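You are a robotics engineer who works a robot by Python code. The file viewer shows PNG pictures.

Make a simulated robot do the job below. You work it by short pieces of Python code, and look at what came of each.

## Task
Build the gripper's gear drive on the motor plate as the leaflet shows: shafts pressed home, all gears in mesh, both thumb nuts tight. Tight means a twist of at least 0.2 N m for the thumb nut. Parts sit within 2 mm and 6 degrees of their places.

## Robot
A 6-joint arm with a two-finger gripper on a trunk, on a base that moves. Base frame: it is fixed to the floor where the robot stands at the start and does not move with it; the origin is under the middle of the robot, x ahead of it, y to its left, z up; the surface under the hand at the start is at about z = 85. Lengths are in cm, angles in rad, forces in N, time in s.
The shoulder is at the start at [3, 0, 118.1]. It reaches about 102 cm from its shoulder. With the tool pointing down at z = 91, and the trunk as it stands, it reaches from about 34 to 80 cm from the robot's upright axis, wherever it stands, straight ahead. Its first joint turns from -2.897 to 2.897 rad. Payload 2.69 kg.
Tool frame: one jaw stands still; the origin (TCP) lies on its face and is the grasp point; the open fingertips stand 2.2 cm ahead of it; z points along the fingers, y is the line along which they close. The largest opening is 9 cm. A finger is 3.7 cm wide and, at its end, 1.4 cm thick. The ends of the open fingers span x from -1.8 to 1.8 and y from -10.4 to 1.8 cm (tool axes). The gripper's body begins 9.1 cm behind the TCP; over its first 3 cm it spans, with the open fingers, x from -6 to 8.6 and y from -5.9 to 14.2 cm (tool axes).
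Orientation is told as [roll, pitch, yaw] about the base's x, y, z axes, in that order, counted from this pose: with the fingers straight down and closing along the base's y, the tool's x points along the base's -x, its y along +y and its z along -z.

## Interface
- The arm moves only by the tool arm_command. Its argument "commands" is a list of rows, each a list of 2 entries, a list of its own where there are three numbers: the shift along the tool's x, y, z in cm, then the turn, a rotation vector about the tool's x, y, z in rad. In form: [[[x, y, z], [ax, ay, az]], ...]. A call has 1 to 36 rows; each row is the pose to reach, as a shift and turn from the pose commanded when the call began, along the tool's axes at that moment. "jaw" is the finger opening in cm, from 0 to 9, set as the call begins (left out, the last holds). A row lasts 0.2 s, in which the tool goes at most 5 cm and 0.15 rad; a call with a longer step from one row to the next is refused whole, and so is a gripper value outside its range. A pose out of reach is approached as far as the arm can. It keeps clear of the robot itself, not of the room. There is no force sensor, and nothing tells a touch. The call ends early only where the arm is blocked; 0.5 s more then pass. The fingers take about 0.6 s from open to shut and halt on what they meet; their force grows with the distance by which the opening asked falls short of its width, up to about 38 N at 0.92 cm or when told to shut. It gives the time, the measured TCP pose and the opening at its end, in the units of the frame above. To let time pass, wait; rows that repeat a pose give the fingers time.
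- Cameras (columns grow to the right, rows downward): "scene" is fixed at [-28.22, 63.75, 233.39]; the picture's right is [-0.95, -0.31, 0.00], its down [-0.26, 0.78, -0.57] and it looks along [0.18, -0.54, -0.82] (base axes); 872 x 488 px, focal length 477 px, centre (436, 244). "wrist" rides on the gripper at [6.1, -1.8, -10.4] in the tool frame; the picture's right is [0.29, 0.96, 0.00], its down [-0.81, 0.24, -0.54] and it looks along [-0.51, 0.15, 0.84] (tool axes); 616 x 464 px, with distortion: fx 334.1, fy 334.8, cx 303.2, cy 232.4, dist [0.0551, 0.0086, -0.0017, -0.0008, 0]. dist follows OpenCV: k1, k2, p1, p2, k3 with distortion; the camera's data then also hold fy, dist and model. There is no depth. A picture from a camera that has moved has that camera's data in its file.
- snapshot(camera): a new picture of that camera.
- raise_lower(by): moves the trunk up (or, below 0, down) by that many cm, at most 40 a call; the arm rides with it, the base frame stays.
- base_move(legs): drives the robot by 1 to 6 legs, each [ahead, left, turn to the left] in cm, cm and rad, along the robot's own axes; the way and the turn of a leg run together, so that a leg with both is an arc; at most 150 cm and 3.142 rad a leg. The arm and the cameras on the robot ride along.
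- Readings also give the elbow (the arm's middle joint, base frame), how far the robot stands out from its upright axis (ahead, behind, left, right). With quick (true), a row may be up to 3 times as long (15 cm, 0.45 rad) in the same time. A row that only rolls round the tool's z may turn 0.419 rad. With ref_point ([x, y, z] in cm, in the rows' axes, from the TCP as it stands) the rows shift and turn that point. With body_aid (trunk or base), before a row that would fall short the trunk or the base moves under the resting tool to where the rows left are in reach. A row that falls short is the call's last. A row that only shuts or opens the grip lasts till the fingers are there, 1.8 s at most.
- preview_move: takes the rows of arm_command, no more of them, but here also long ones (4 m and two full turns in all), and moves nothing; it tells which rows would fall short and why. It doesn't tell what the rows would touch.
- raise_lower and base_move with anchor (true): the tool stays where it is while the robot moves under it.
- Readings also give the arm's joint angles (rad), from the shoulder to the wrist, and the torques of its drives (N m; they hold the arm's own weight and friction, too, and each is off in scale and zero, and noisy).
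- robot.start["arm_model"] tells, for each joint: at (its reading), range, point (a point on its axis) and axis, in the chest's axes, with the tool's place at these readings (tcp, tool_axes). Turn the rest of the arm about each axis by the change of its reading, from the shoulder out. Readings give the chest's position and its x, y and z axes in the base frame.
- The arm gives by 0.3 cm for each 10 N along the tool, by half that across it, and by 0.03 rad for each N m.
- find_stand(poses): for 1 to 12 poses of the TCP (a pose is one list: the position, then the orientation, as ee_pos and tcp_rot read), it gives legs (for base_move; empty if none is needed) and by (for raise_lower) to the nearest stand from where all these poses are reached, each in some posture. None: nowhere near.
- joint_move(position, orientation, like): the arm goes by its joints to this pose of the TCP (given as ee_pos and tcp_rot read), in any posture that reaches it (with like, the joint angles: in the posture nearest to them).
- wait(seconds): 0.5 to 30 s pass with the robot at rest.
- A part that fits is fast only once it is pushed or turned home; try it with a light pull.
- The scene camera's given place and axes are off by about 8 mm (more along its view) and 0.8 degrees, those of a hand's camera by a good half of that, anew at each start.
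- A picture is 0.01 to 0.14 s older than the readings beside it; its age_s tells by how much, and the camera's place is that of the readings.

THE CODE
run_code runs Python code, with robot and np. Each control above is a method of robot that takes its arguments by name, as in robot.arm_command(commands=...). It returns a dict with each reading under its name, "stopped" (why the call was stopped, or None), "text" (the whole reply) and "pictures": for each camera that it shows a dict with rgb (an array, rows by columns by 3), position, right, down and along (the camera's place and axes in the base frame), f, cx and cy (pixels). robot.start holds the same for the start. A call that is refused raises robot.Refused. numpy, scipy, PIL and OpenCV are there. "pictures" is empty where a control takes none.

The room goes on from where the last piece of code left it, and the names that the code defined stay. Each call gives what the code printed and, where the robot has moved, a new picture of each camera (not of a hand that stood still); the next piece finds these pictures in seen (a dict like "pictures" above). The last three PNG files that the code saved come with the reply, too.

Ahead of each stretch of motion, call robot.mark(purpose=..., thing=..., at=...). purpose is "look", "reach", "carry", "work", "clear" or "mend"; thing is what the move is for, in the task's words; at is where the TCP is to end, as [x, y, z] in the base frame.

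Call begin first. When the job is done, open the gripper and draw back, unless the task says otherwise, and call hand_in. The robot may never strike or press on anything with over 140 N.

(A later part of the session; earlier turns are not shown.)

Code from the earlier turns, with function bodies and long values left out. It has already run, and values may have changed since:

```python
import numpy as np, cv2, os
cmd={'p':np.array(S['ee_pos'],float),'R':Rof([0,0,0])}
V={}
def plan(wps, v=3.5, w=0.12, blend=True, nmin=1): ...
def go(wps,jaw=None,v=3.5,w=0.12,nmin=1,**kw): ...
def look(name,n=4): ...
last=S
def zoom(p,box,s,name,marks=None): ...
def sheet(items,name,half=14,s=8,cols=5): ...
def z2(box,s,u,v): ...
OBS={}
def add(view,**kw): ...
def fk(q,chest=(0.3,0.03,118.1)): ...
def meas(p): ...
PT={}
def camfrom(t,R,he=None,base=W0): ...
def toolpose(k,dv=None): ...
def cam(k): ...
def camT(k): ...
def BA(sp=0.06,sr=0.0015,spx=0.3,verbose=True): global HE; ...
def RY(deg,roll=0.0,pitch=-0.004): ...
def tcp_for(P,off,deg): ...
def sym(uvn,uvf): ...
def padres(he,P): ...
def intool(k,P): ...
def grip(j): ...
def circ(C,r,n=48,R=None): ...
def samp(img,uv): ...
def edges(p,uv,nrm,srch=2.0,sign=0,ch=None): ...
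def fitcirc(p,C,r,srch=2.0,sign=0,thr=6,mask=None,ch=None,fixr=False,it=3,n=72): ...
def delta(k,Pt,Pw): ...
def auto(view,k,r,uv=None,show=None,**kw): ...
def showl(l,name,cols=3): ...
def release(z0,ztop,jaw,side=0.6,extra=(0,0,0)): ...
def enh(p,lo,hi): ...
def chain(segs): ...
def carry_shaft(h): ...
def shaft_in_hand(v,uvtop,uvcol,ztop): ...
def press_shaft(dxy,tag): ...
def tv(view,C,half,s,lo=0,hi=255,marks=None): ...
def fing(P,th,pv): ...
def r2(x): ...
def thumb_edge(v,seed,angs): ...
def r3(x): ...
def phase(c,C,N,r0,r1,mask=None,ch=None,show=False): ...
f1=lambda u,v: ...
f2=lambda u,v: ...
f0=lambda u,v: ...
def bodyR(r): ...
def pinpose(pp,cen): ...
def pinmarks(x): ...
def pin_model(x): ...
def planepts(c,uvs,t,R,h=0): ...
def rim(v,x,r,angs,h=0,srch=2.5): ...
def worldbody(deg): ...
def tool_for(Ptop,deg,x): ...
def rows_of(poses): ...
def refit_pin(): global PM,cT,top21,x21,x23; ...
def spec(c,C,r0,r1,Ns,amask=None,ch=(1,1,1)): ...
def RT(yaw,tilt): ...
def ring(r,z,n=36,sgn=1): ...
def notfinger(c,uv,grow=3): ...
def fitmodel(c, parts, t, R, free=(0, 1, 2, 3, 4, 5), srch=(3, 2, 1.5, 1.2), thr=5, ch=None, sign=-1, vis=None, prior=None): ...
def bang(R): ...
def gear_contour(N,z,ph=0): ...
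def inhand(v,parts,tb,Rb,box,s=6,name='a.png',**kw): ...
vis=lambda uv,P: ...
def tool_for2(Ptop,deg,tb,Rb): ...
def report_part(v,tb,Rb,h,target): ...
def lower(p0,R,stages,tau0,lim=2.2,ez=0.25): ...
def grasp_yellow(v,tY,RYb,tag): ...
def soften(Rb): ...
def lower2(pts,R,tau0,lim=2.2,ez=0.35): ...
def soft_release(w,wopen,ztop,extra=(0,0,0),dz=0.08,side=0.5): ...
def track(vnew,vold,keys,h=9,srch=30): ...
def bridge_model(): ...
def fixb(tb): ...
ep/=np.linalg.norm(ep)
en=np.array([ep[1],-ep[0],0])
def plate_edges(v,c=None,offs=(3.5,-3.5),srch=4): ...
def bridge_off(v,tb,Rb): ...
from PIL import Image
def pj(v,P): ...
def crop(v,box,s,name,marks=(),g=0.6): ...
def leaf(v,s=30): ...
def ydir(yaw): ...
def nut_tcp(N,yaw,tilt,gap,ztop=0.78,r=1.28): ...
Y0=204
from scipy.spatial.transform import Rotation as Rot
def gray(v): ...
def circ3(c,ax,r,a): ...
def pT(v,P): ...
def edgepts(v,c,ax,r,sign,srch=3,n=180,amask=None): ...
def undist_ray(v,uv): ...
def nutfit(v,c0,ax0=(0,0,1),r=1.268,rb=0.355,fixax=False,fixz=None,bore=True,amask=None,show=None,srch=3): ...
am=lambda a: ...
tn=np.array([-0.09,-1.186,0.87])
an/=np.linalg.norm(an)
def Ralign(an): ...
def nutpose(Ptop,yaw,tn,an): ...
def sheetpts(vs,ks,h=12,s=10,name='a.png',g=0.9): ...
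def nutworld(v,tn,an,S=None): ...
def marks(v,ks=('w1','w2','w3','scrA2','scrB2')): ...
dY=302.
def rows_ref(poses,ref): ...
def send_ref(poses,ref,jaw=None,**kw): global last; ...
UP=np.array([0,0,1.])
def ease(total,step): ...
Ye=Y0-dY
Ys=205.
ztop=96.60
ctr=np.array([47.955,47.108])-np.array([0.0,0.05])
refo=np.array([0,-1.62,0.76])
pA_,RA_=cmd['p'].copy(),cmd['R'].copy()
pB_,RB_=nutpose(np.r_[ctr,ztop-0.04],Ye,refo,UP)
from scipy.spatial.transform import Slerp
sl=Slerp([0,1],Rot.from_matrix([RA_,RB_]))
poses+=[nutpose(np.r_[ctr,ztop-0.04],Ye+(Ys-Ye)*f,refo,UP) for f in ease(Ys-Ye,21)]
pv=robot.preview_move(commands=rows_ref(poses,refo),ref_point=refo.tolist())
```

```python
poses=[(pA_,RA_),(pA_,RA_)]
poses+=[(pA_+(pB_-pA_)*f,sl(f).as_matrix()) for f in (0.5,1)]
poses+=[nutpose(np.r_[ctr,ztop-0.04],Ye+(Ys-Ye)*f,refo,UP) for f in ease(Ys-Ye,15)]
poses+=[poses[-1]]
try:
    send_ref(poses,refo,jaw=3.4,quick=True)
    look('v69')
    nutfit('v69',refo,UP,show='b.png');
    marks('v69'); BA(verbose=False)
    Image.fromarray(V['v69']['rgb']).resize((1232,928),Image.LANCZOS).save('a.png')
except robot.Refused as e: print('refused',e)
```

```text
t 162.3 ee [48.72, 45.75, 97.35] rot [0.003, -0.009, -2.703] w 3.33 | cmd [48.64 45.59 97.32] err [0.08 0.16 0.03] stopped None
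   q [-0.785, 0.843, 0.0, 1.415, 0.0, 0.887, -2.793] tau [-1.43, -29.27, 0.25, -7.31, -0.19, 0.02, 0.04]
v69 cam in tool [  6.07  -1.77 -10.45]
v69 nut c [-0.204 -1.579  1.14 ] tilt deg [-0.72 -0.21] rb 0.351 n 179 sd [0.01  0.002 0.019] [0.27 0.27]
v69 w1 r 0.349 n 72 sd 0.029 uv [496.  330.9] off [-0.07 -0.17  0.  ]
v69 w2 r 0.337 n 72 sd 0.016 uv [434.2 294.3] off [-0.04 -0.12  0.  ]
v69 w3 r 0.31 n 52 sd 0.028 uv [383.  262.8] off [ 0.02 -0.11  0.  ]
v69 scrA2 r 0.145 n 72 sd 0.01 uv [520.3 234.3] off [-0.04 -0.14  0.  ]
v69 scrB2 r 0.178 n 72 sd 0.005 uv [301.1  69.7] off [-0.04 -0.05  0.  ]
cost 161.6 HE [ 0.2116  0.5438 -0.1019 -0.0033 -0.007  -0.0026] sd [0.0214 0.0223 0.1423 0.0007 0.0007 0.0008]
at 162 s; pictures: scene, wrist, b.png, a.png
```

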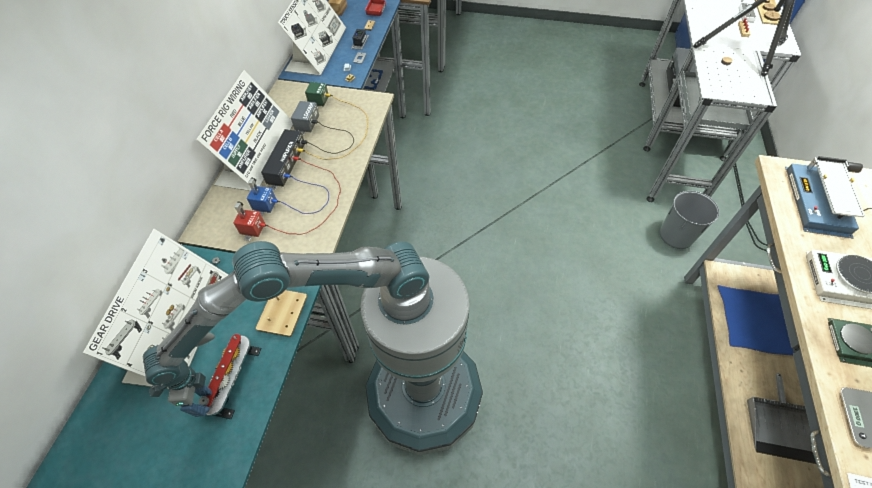

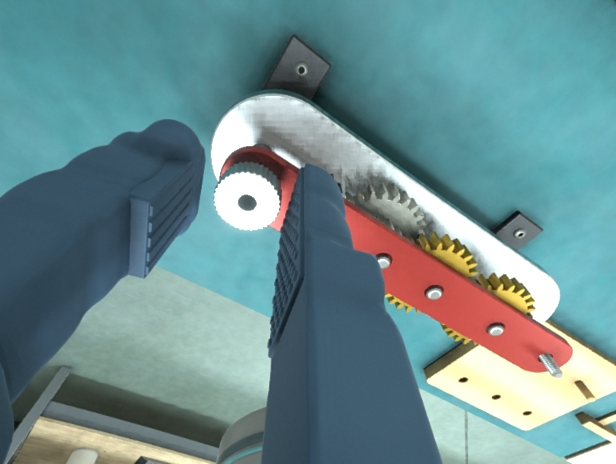

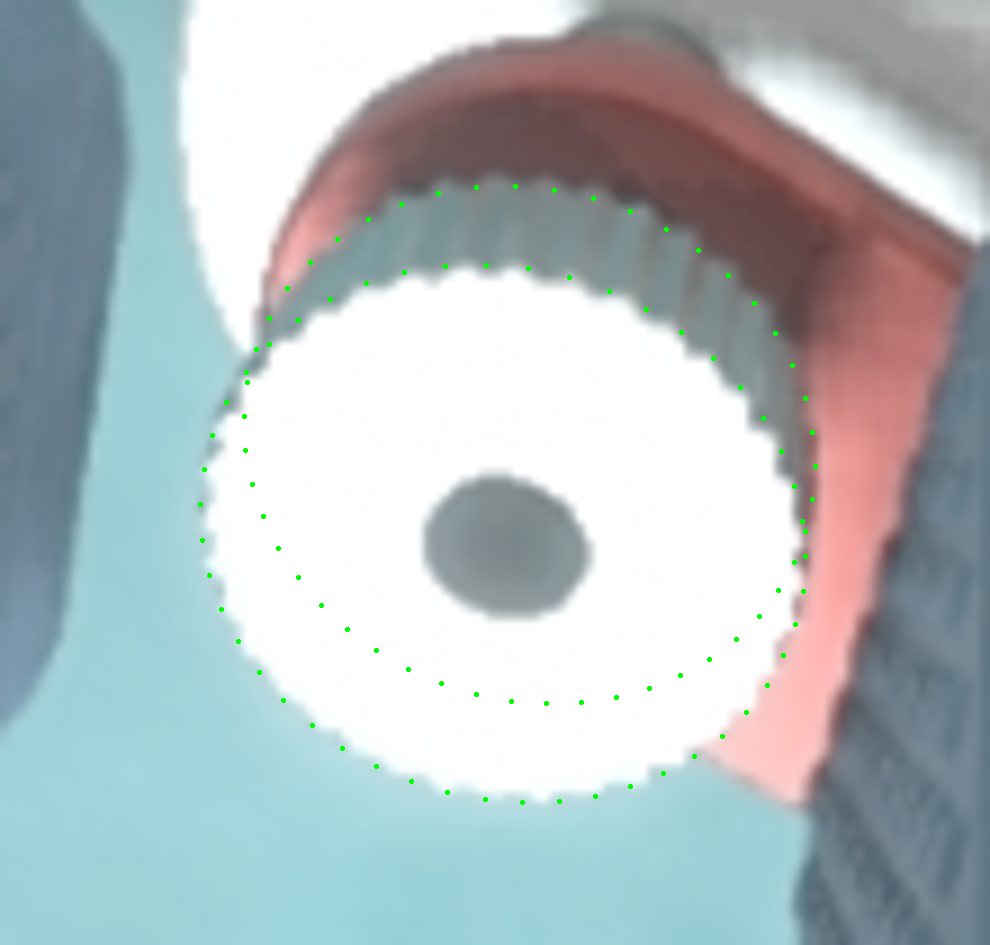

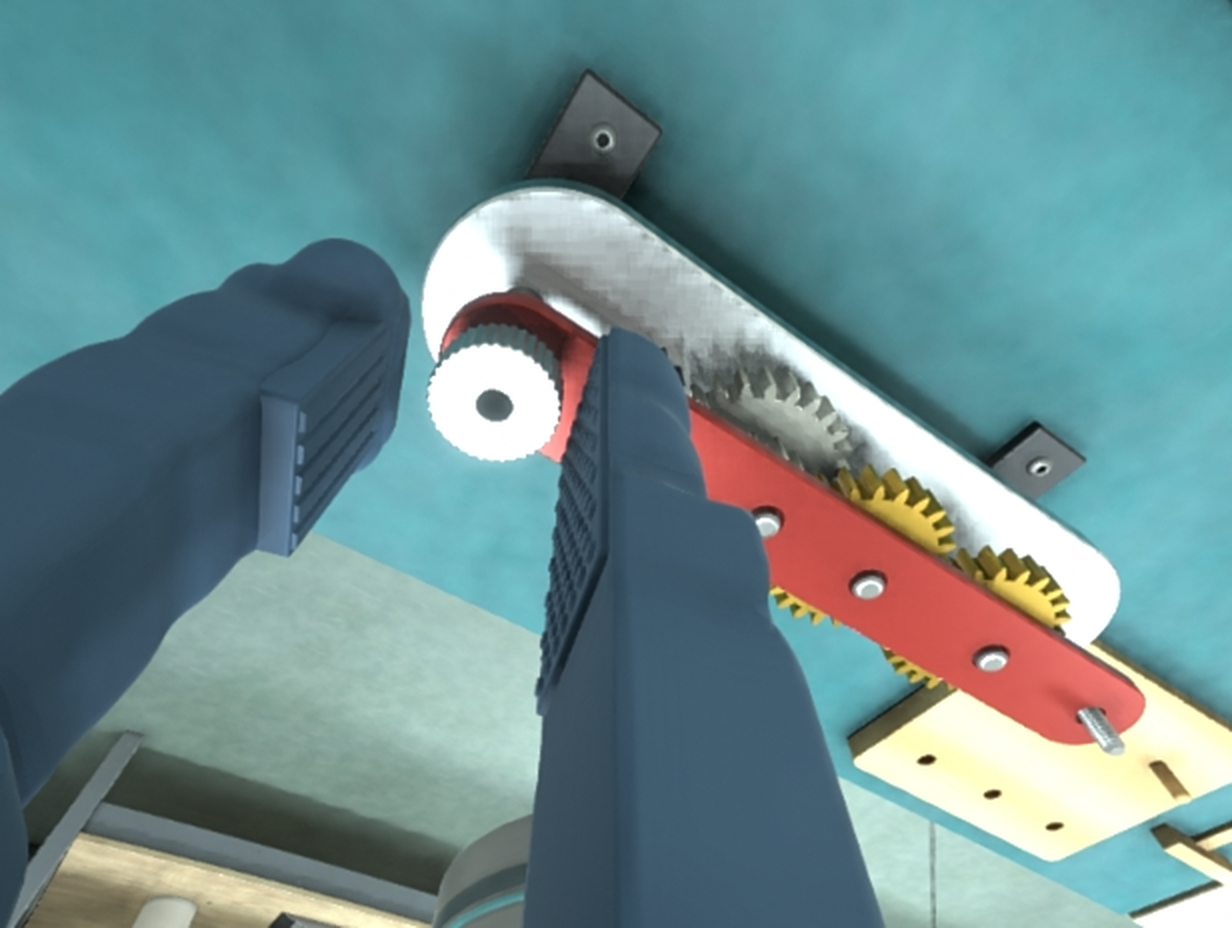

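```python
def nutheight(v,S,c0,amask=None):
    c,ax=nutfit(v,c0,UP,fixax=True,amask=amask)
    p,R=toolpose(v); o=p+R@np.array(camT(v)['position']); P=p+R@c; d=(P-o)/np.linalg.norm(P-o)
    t=((S-o[:2])@d[:2])/(d[:2]@d[:2]); Q=o+t*d
    ct=R.T@(Q-p)
    print('  by size top',np.round(P,3),' by axis top',np.round(Q,3),'in tool',np.round(ct,3),'tcp',np.round(p,3),'tcp-cmd',np.round(p-V[v]['cmd'][0],3))
    return Q,ct
SBx=(PT['tB'][:2]+PT['pB'][:2])/2
print(SBx,PT['tB'],PT['pB'])
Q,ct=nutheight('v69',SBx,[-0.2,-1.58,1.1])
# bridge outline check
def bridge_outline(z):
    a=np.linspace(0,np.pi,15); u=np.r_[ep[:2],0]; w=np.r_[en[:2],0]
    B=np.r_[PT['pB'][:2],z]; A=np.r_[PT['pA'][:2],z]
    pts=[B+1.5*(np.cos(t)*w+np.sin(t)*u) for t in a]+[A+1.5*(np.cos(t)*w-np.sin(t)*u) for t in a]
    pts+=[A+(B-A)*f+s*1.5*w for f in np.linspace(0,1,25) for s in(-1,1)]
    return np.array(pts)
crop('v69',(200,125,330,245),8,'a.png',marks=pj('v69',np.r_[bridge_outline(94.53),bridge_outline(93.93)]))
crop('v69',(460,290,590,400),8,'b.png',marks=pj('v69',np.r_[bridge_outline(94.53),bridge_outline(93.93)]))
```

```text
[47.95815548 47.10470009] [47.95794104 47.10636537 95.73660723] [47.95836993 47.1030348  93.93072517]
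v69 nut c [-0.179 -1.58   1.103] tilt deg [-0. -0.] rb 0.351 n 178 sd [0.006 0.001 0.011] [0. 0.]
  by size top [47.892 47.133 96.216]  by axis top [47.938 47.152 96.304] in tool [-0.13  -1.578  1.015] tcp [48.731 45.785 97.322] tcp-cmd [0.091 0.195 0.002]
at 162 s; pictures: a.png, b.png
```

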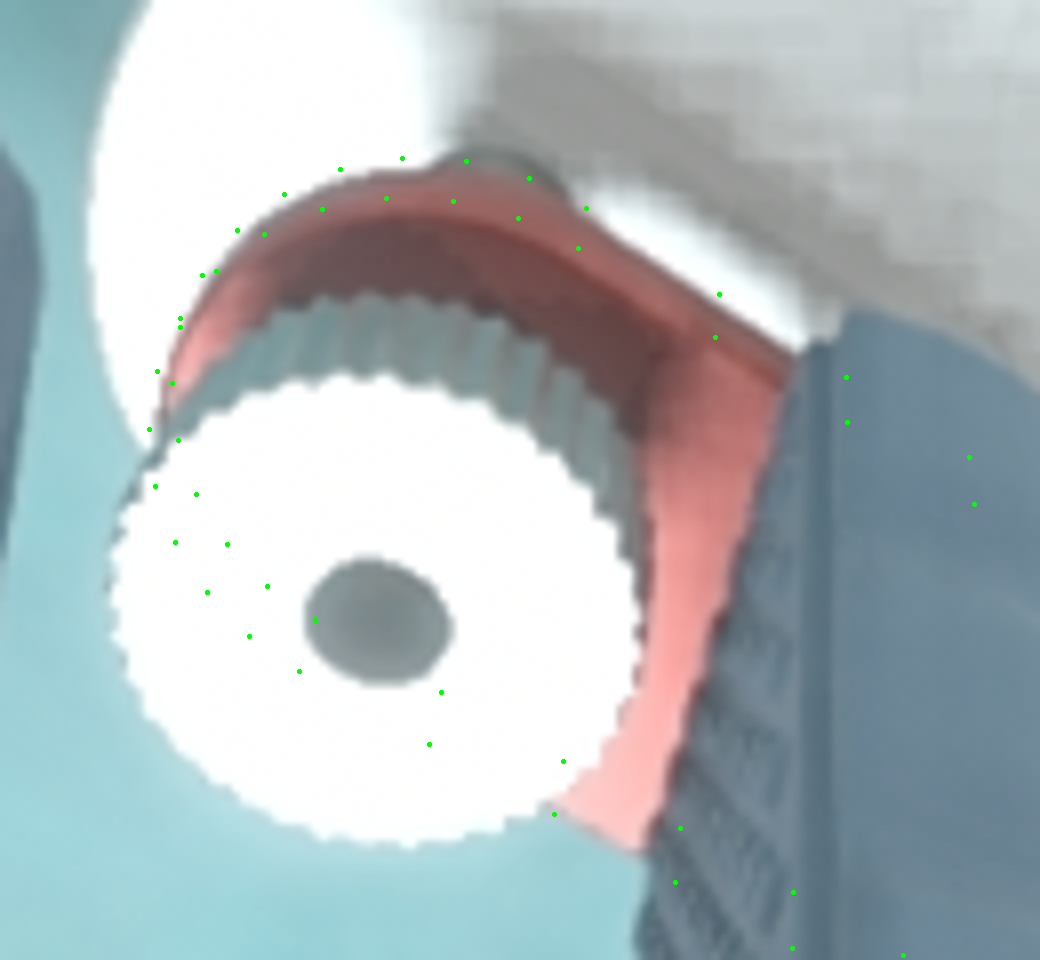

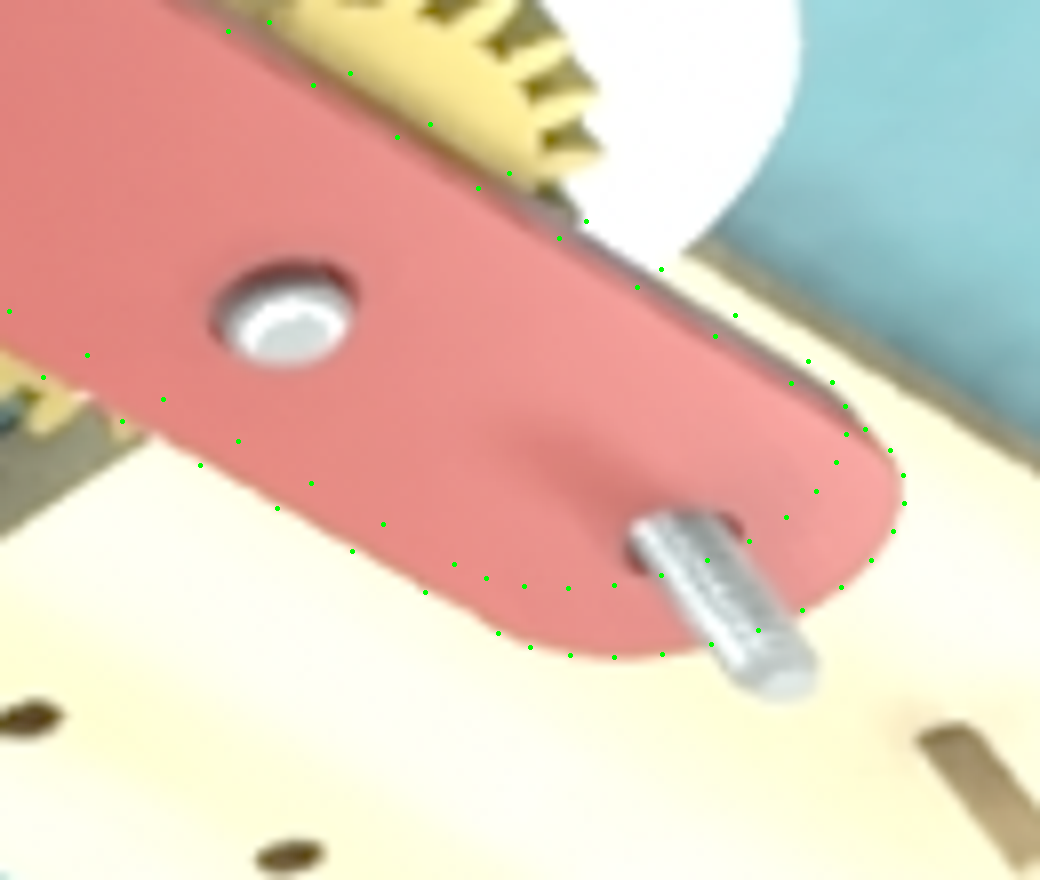

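```python
ctr=SBx-np.array([0.04,0.08])
zt=96.27
def refy(y,z=0.78): return np.array([0,y,z])
pc=nutpose(np.r_[ctr,zt],Ys,refy(-1.28),UP)
pm=((cmd['p']+pc[0])/2,pc[1])
send_ref([pm,pc],refy(-1.28))
look('v70'); nutfit('v70',[0,-1.28,0.8],UP,fixax=True);
```

```text
t 162.9 ee [48.58, 46.07, 97.01] rot [0.004, -0.006, -2.707] w 3.33 | cmd [48.46 45.86 97.05] err [ 0.12  0.21 -0.04] stopped None
   q [-0.791, 0.848, 0.0, 1.414, -0.002, 0.881, -2.784] tau [-1.64, -28.84, 0.17, -7.54, 0.08, -0.13, 0.06]
v70 cam in tool [  6.    -1.78 -10.4 ]
v70 nut c [-0.102 -1.272  0.784] tilt deg [-0.  0.] rb 0.348 n 180 sd [0.008 0.002 0.013] [0. 0.]
at 163 s; pictures: scene, wrist
```

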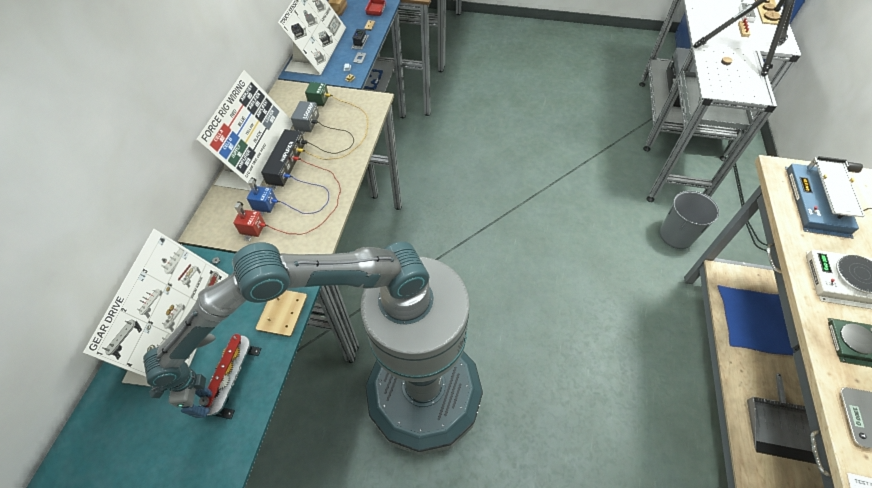

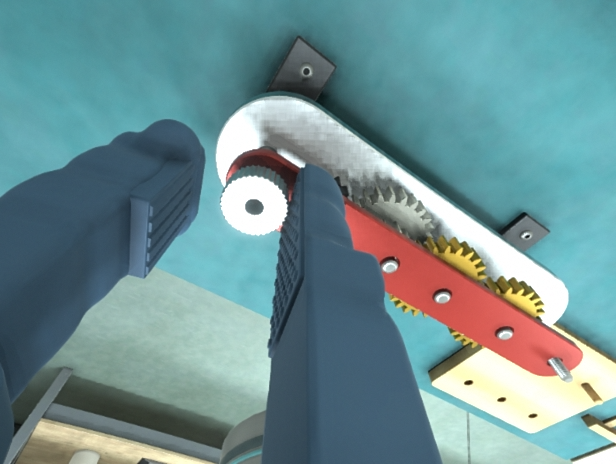

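```python
def stroke(ctr,z0,z1,Ya,Yb,nclose=3,step=12,y=-1.23,zt=0.78):
    poses=[(cmd['p'].copy(),cmd['R'].copy())]*max(nclose-1,0)
    if nclose: poses+=[nutpose(np.r_[ctr,z0],Ya,refy(y,zt),UP)]
    poses+=[nutpose(np.r_[ctr,z0+(z1-z0)*f],Ya+(Yb-Ya)*f,refy(y,zt),UP) for f in ease(Yb-Ya,step)]
    robot.mark(purpose='work',thing='thumb nut',at=[float(x) for x in poses[-1][0]])
    return send_ref(poses,refy(y,zt),jaw=0,quick=True)
Ye=-116.
stroke(ctr,96.20,96.08,Ys,Ye,nclose=4)
look('v71'); nutfit('v71',[0,-1.23,0.8],UP,show='b.png')
marks('v71',('scrB2','w3')); print(auto('v71','scrB',0.2,sign=1,srch=3)); BA(verbose=False)
nutheight('v71',SBx,[0,-1.23,0.8])
Image.fromarray(V['v71']['rgb']).resize((1232,928),Image.LANCZOS).save('a.png')
```

```text
t 170.2 ee [49.08, 46.74, 96.87] rot [0.002, 0.001, -2.03] w 2.38 | cmd [49.02 46.49 96.86] err [0.06 0.25 0.01] stopped None
   q [-0.792, 0.862, 0.0, 1.388, -0.002, 0.887, 2.822] tau [1.12, -28.2, -0.03, -6.75, -0.6, 0.58, -0.01]
v71 cam in tool [  6.16  -1.85 -10.54]
v71 nut c [-0.225 -1.2    1.029] tilt deg [-2.69 -1.05] rb 0.364 n 165 sd [0.014 0.002 0.026] [0.44 0.47]
v71 scrB2 r 0.17 n 72 sd 0.006 uv [331.8 109.4] off [0.04 0.09 0.  ]
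w3 too many indices for array: array is 1-dimensional, but 2 were indexed
v71 scrB r 1.891 n 18 sd 0.02 uv [197.8 156.3] off [-1.57 -0.4   0.  ]
(array([42.60714127, 46.31748875, 85.91555739]), np.float64(1.8911589506332283))
cost 319.7 HE [ 0.2118  0.5583 -0.2372 -0.0032 -0.0068 -0.0027] sd [0.0214 0.0222 0.1423 0.0007 0.0007 0.0008]
v71 nut c [-0.156 -1.186  0.772] tilt deg [-0. -0.] rb 0.364 n 164 sd [0.01  0.002 0.018] [0.01 0.01]
  by size top [48.048 46.351 92.575]  by axis top [48.324 46.93  93.709] in tool [ 0.486 -1.191 -0.361] tcp [49.178 45.965 93.352] tcp-cmd [ 0.154 -0.52  -3.508]
at 170 s; pictures: scene, wrist, b.png, a.png
```

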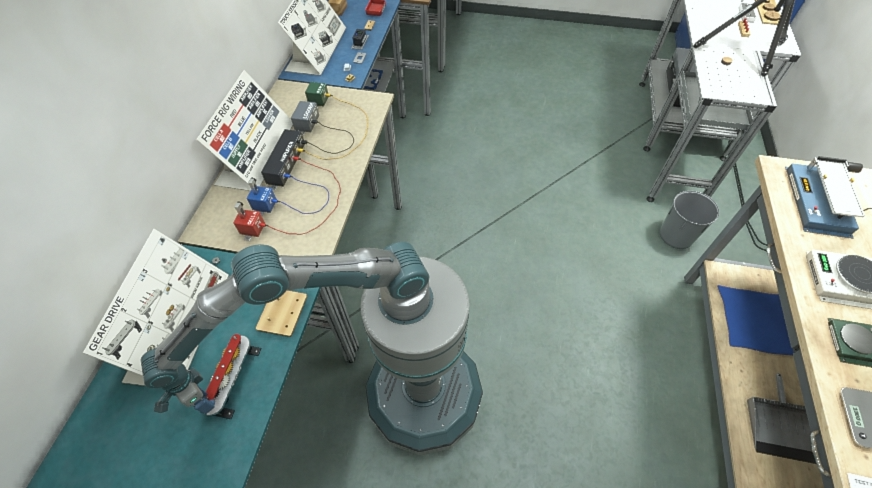

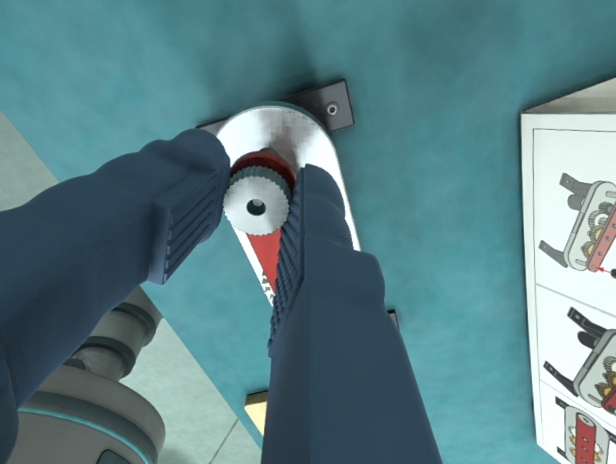

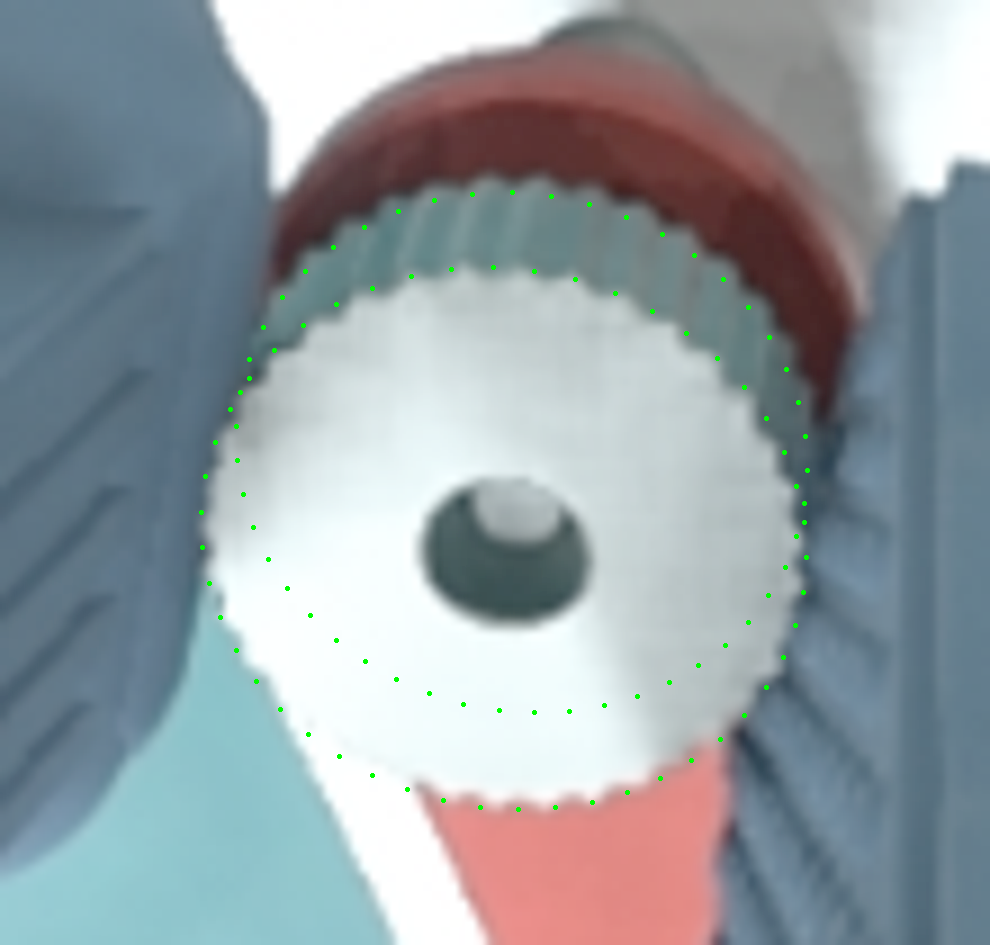

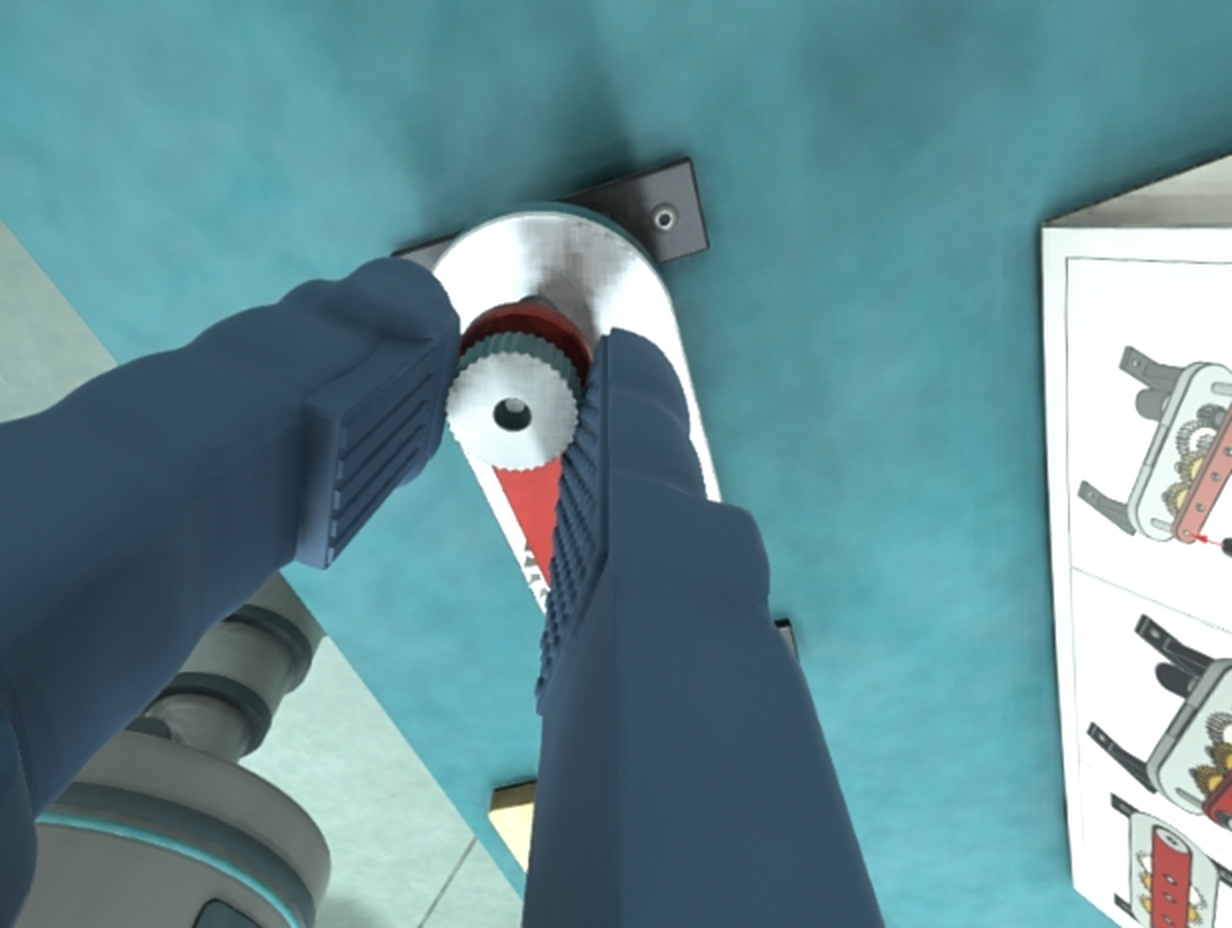

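```python
OBS.pop(('v71','scrB'),None); OBS.pop(('v71','w3'),None)
BA(verbose=False); BA(verbose=False)
nutheight('v71',SBx,[0,-1.23,0.8])
def tipdepth(v,c0,name='a.png',depths=(0.2,0.3,0.4,0.5)):
    c,ax=nutfit(v,c0,UP,fixax=True)
    m=pT(v,c)[0]; a=np.linspace(0,np.pi*2,24,endpoint=False)
    box=(int(m[0]-16),int(m[1]-16),int(m[0]+16),int(m[1]+14))
    ims=[]
    for d in depths:
        crop(v,box,12,'t.png',marks=pT(v,circ3(c+d*UP,UP,0.204,a)),g=0.8); ims.append(np.asarray(Image.open('t.png')))
    Image.fromarray(np.concatenate(ims,1)).save(name)
tipdepth('v71',[-0.15,-1.19,0.8])
tipdepth('v70',[-0.1,-1.27,0.8],'b.png',(0.4,0.5,0.6,0.7))
```

```text
cost 162.5 HE [ 0.2098  0.5406 -0.0852 -0.0033 -0.007  -0.0026] sd [0.0213 0.0217 0.1372 0.0007 0.0007 0.0008]
cost 162.5 HE [ 0.2098  0.5406 -0.0851 -0.0033 -0.007  -0.0026] sd [0.0213 0.0217 0.1372 0.0007 0.0007 0.0008]
v71 nut c [-0.16  -1.204  0.922] tilt deg [-0. -0.] rb 0.364 n 164 sd [0.01  0.002 0.018] [0.01 0.01]
  by size top [47.899 47.101 96.026]  by axis top [47.911 47.127 96.077] in tool [-0.131 -1.204  0.871] tcp [49.047 46.712 96.951] tcp-cmd [0.024 0.227 0.091]
v71 nut c [-0.16  -1.204  0.922] tilt deg [-0. -0.] rb 0.364 n 164 sd [0.011 0.002 0.018] [0.01 0.01]
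v70 nut c [-0.104 -1.275  0.801] tilt deg [-0.  0.] rb 0.348 n 180 sd [0.008 0.002 0.013] [0. 0.]
at 170 s; pictures: a.png, t.png, b.png
```

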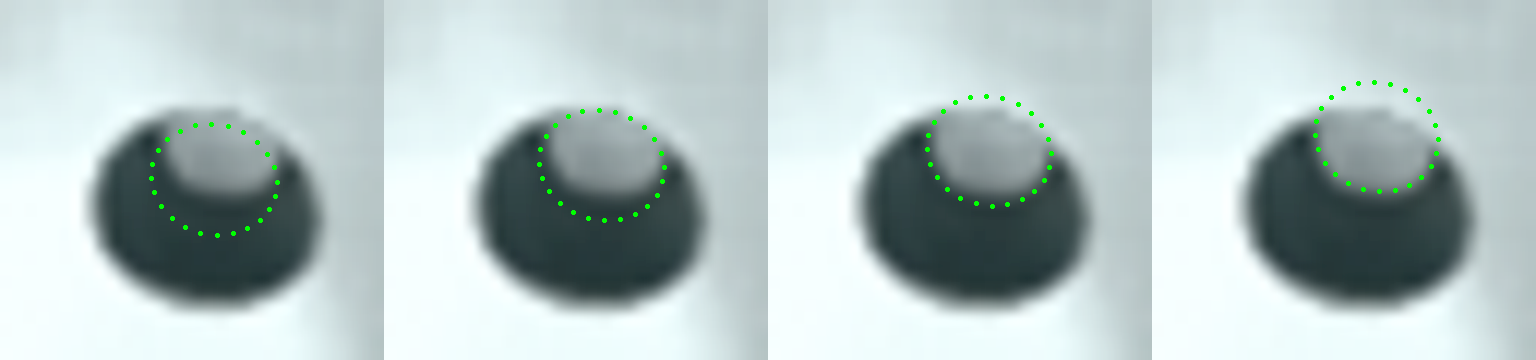

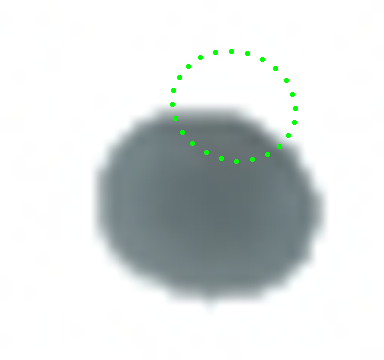

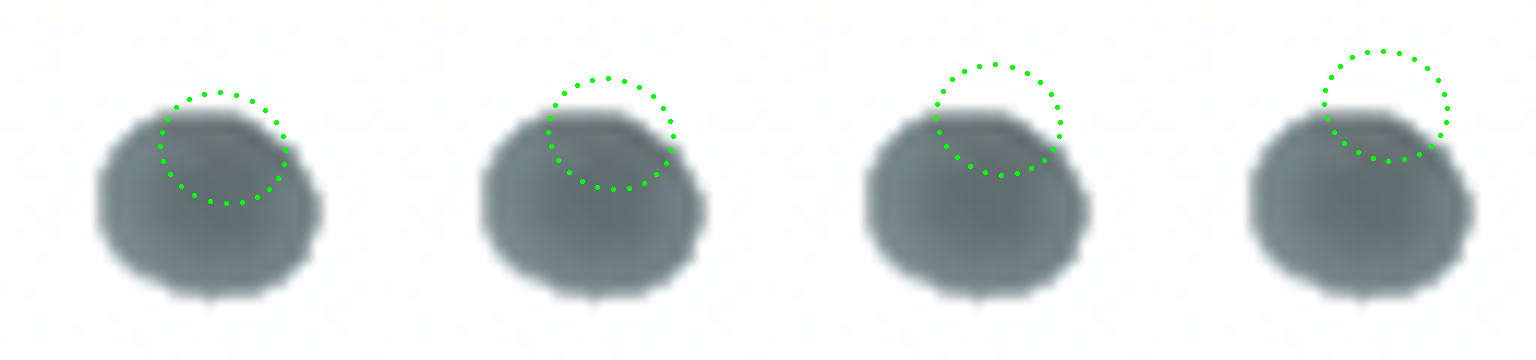

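```python
def windback(ctr,zt,Ya,Yb,ztool=0.78,yo=-1.62,yi=-1.28,lift=0.12,step=15):
    p,R=cmd['p'].copy(),cmd['R'].copy()
    poses=[(p,R),(p,R),nutpose(np.r_[ctr,zt+lift],Ya,refy(yo,ztool),UP)]
    fs=ease(Yb-Ya,step)
    for i,f in enumerate(fs):
        k=len(fs)-1-i
        g={0:0.6,1:0.2}.get(k,0)
        poses.append(nutpose(np.r_[ctr,zt+lift*(1-g)],Ya+(Yb-Ya)*f,refy(yo+(yi-yo)*g,ztool),UP))
    poses.append(nutpose(np.r_[ctr,zt],Yb,refy(yi,ztool),UP))
    robot.mark(purpose='reach',thing='thumb nut',at=[float(x) for x in poses[-1][0]])
    return send_ref(poses,refy(yo,ztool),jaw=3.4,quick=True)
ctr=SBx-np.array([0.05,0.12])
Ys=206.
windback(ctr,96.13,Ye,Ys)
look('v72'); marks('v72',('w1','w2','w3','scrA2','scrB2')); BA(verbose=False)
nutheight('v72',SBx,[0,-1.28,0.8])
tipdepth('v72',[-0.1,-1.28,0.8],'b.png',(0.3,0.4,0.5,0.6))
```

```text
t 176.0 ee [48.55, 45.95, 96.92] rot [0.0, -0.007, -2.681] w 3.39 | cmd [48.47 45.83 96.91] err [0.08 0.12 0.01] stopped None
   q [-0.789, 0.85, 0.0, 1.414, 0.002, 0.88, -2.813] tau [-1.31, -29.42, 0.04, -7.21, -0.22, -0.01, 0.05]
v72 cam in tool [  6.21  -1.77 -10.59]
v72 w1 r 0.339 n 72 sd 0.024 uv [499.1 340.7] off [-0.05 -0.17  0.  ]
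v72 w2 r 0.335 n 72 sd 0.013 uv [438.1 303. ] off [-0.04 -0.13  0.  ]
v72 w3 r 0.325 n 71 sd 0.027 uv [386.9 270.9] off [-0.04 -0.13  0.  ]
v72 scrA2 r 0.149 n 72 sd 0.016 uv [522.4 242.1] off [-0.01 -0.12  0.  ]
v72 scrB2 r 0.173 n 72 sd 0.004 uv [307.1  72.1] off [-0.02 -0.05  0.  ]
cost 164.4 HE [ 0.2114  0.5417 -0.0843 -0.0032 -0.007  -0.0026] sd [0.0212 0.0211 0.1329 0.0007 0.0007 0.0008]
v72 nut c [-0.128 -1.326  0.844] tilt deg [-0.  0.] rb 0.355 n 179 sd [0.008 0.002 0.013] [0. 0.]
  by size top [47.908 47.129 96.095]  by axis top [47.939 47.144 96.155] in tool [-0.094 -1.325  0.784] tcp [48.618 46.003 96.939] tcp-cmd [0.148 0.168 0.029]
v72 nut c [-0.128 -1.326  0.844] tilt deg [-0.  0.] rb 0.355 n 179 sd [0.008 0.002 0.013] [0. 0.]
at 176 s; pictures: scene, wrist, t.png, b.png
```

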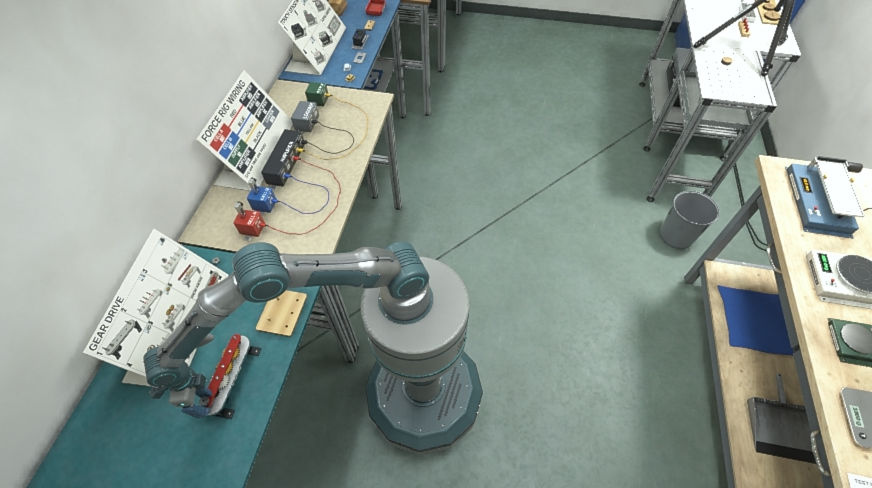

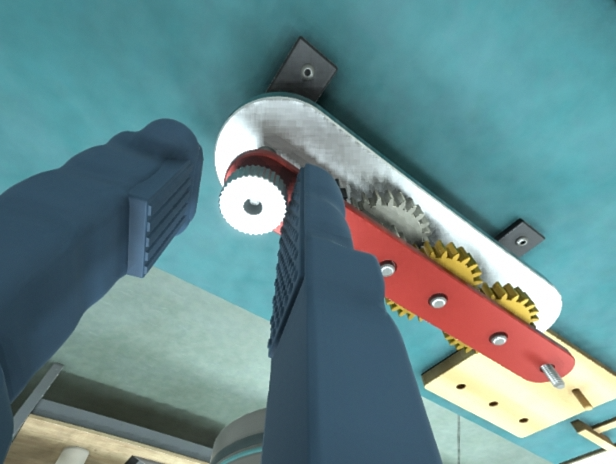

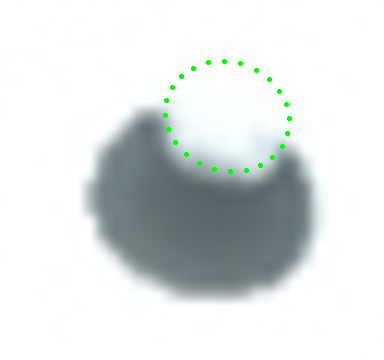

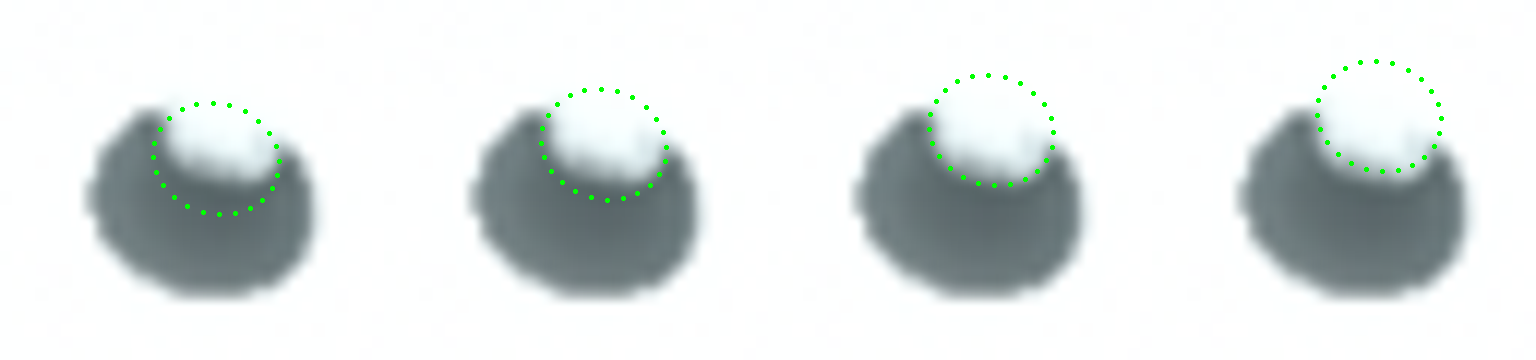

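```python
stroke(ctr,96.12,96.02,Ys,Ye,nclose=3)
look('v73'); nutfit('v73',[0,-1.23,0.8],UP,show='a.png')
tipdepth('v73',[-0.1,-1.2,0.8],'b.png',(0.1,0.2,0.3,0.4))
```

```text
t 183.2 ee [48.92, 46.56, 96.86] rot [0.003, 0.0, -2.025] w 2.43 | cmd [49.01 46.45 96.8 ] err [-0.09  0.11  0.06] stopped None
   q [-0.792, 0.862, 0.0, 1.389, -0.003, 0.885, 2.819] tau [-1.55, -27.79, 0.07, -6.35, -0.2, 0.49, 0.04]
v73 cam in tool [  6.19  -1.71 -10.46]
v73 nut c [-0.104 -1.214  1.034] tilt deg [-2.64 -1.51] rb 0.367 n 161 sd [0.015 0.002 0.028] [0.48 0.55]
v73 nut c [-0.043 -1.215  0.918] tilt deg [-0. -0.] rb 0.366 n 162 sd [0.012 0.003 0.021] [0.01 0.01]
at 183 s; pictures: scene, wrist, a.png, t.png, b.png
```

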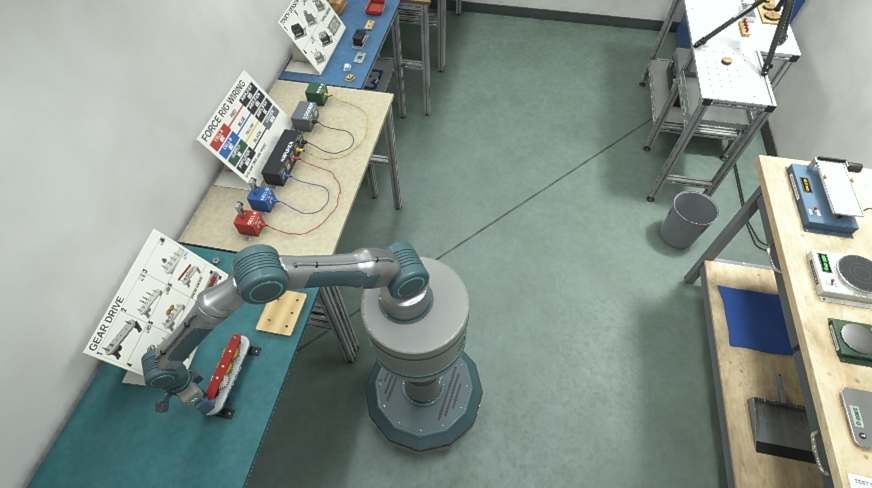

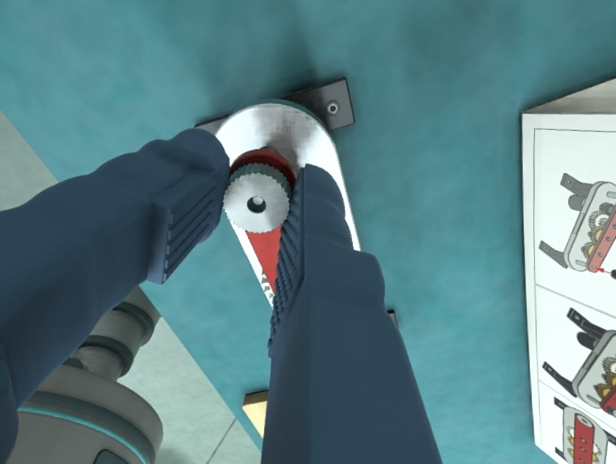

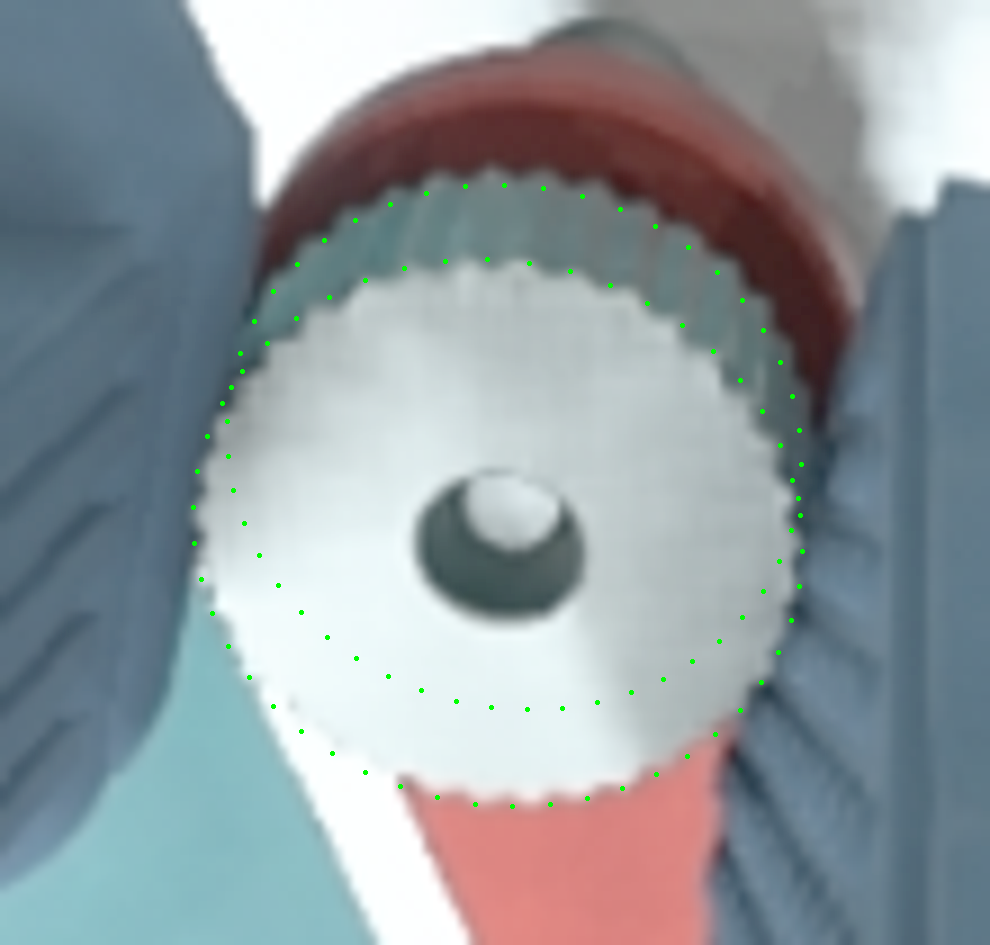

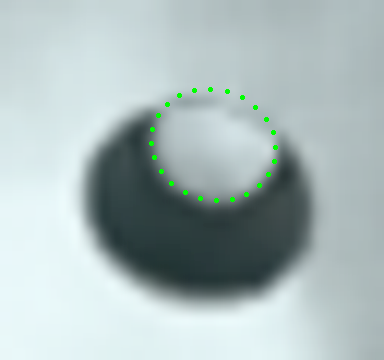

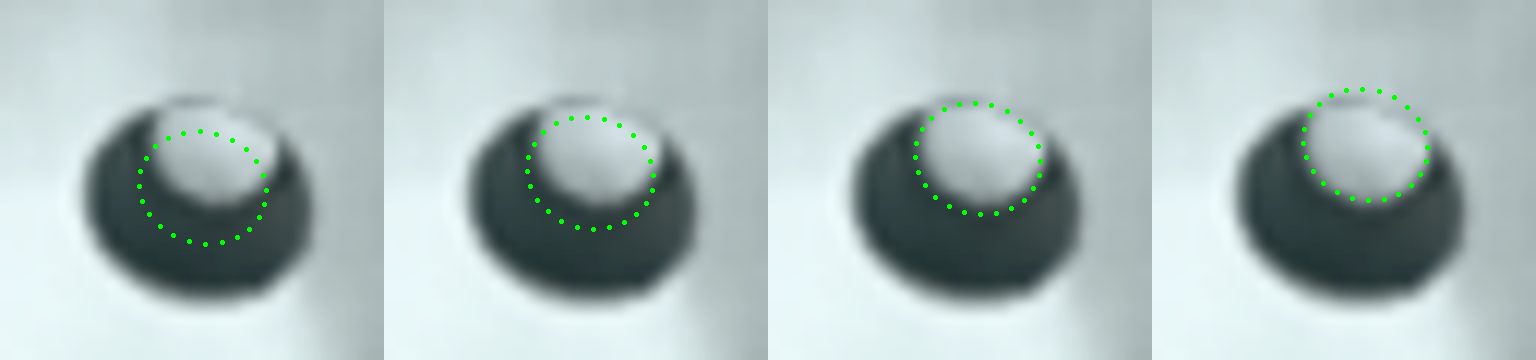

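```python
windback(ctr,96.07,Ye,Ys)
look('v74'); marks('v74',('w1','w2','w3','scrA2','scrB2')); BA(verbose=False)
Q,ct=nutheight('v74',SBx,[0,-1.28,0.8])
tipdepth('v74',[-0.1,-1.28,0.8],'a.png',(0.2,0.3,0.4,0.5))
if ct[2]<0.92 and abs(ct[0])<0.3:
    stroke(ctr,96.07,96.02,Ys,Ye,nclose=3)
    look('v75'); nutfit('v75',[0,-1.23,0.8],UP,show='c.png')
    tipdepth('v75',[-0.1,-1.2,0.8],'b.png',(0.1,0.2,0.3,0.4))
```

```text
t 189.1 ee [48.53, 45.74, 96.83] rot [0.001, -0.002, -2.686] w 3.47 | cmd [48.47 45.83 96.85] err [ 0.06 -0.09 -0.02] stopped None
   q [-0.791, 0.846, 0.0, 1.424, -0.003, 0.869, -2.805] tau [-1.21, -28.86, 0.06, -7.25, -0.2, -0.04, 0.04]
v74 cam in tool [  6.26  -1.98 -10.37]
v74 w1 r 0.348 n 71 sd 0.027 uv [500.7 339.6] off [0.04 0.08 0.  ]
v74 w2 r 0.33 n 72 sd 0.016 uv [439.  301.9] off [0.05 0.04 0.  ]
v74 w3 r 0.327 n 70 sd 0.026 uv [387.2 269.4] off [0.06 0.01 0.  ]
v74 scrA2 r 0.152 n 72 sd 0.011 uv [522.8 241.1] off [-0.    0.04  0.  ]
v74 scrB2 r 0.179 n 72 sd 0.004 uv [305.6  71. ] off [ 0.03 -0.02  0.  ]
cost 165.9 HE [ 0.2111  0.5378 -0.0691 -0.0033 -0.007  -0.0026] sd [0.0212 0.0207 0.1301 0.0007 0.0007 0.0008]
v74 nut c [-0.023 -1.394  0.858] tilt deg [-0.  0.] rb 0.355 n 179 sd [0.007 0.002 0.012] [0. 0.]
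  by size top [47.916 47.122 96.007]  by axis top [47.944 47.135 96.062] in tool [ 0.008 -1.393  0.802] tcp [48.55  45.882 96.868] tcp-cmd [0.081 0.048 0.018]
v74 nut c [-0.023 -1.394  0.857] tilt deg [-0.  0.] rb 0.355 n 179 sd [0.007 0.002 0.012] [0. 0.]
t 196.5 ee [49.01, 46.61, 96.75] rot [0.003, 0.0, -2.026] w 2.44 | cmd [49.01 46.45 96.8 ] err [-0.    0.16 -0.05] stopped None
   q [-0.792, 0.864, 0.0, 1.388, -0.003, 0.885, 2.82] tau [-0.84, -29.89, -0.03, -7.0, -0.34, 0.48, 0.04]
v75 cam in tool [  6.05  -1.75 -10.48]
v75 nut c [-0.166 -1.221  1.044] tilt deg [-2.34 -2.17] rb 0.368 n 163 sd [0.015 0.002 0.028] [0.48 0.52]
v75 nut c [-0.115 -1.223  0.949] tilt deg [-0. -0.] rb 0.368 n 163 sd [0.012 0.003 0.021] [0.01 0.01]
at 197 s; pictures: scene, wrist, c.png, t.png, b.png
```

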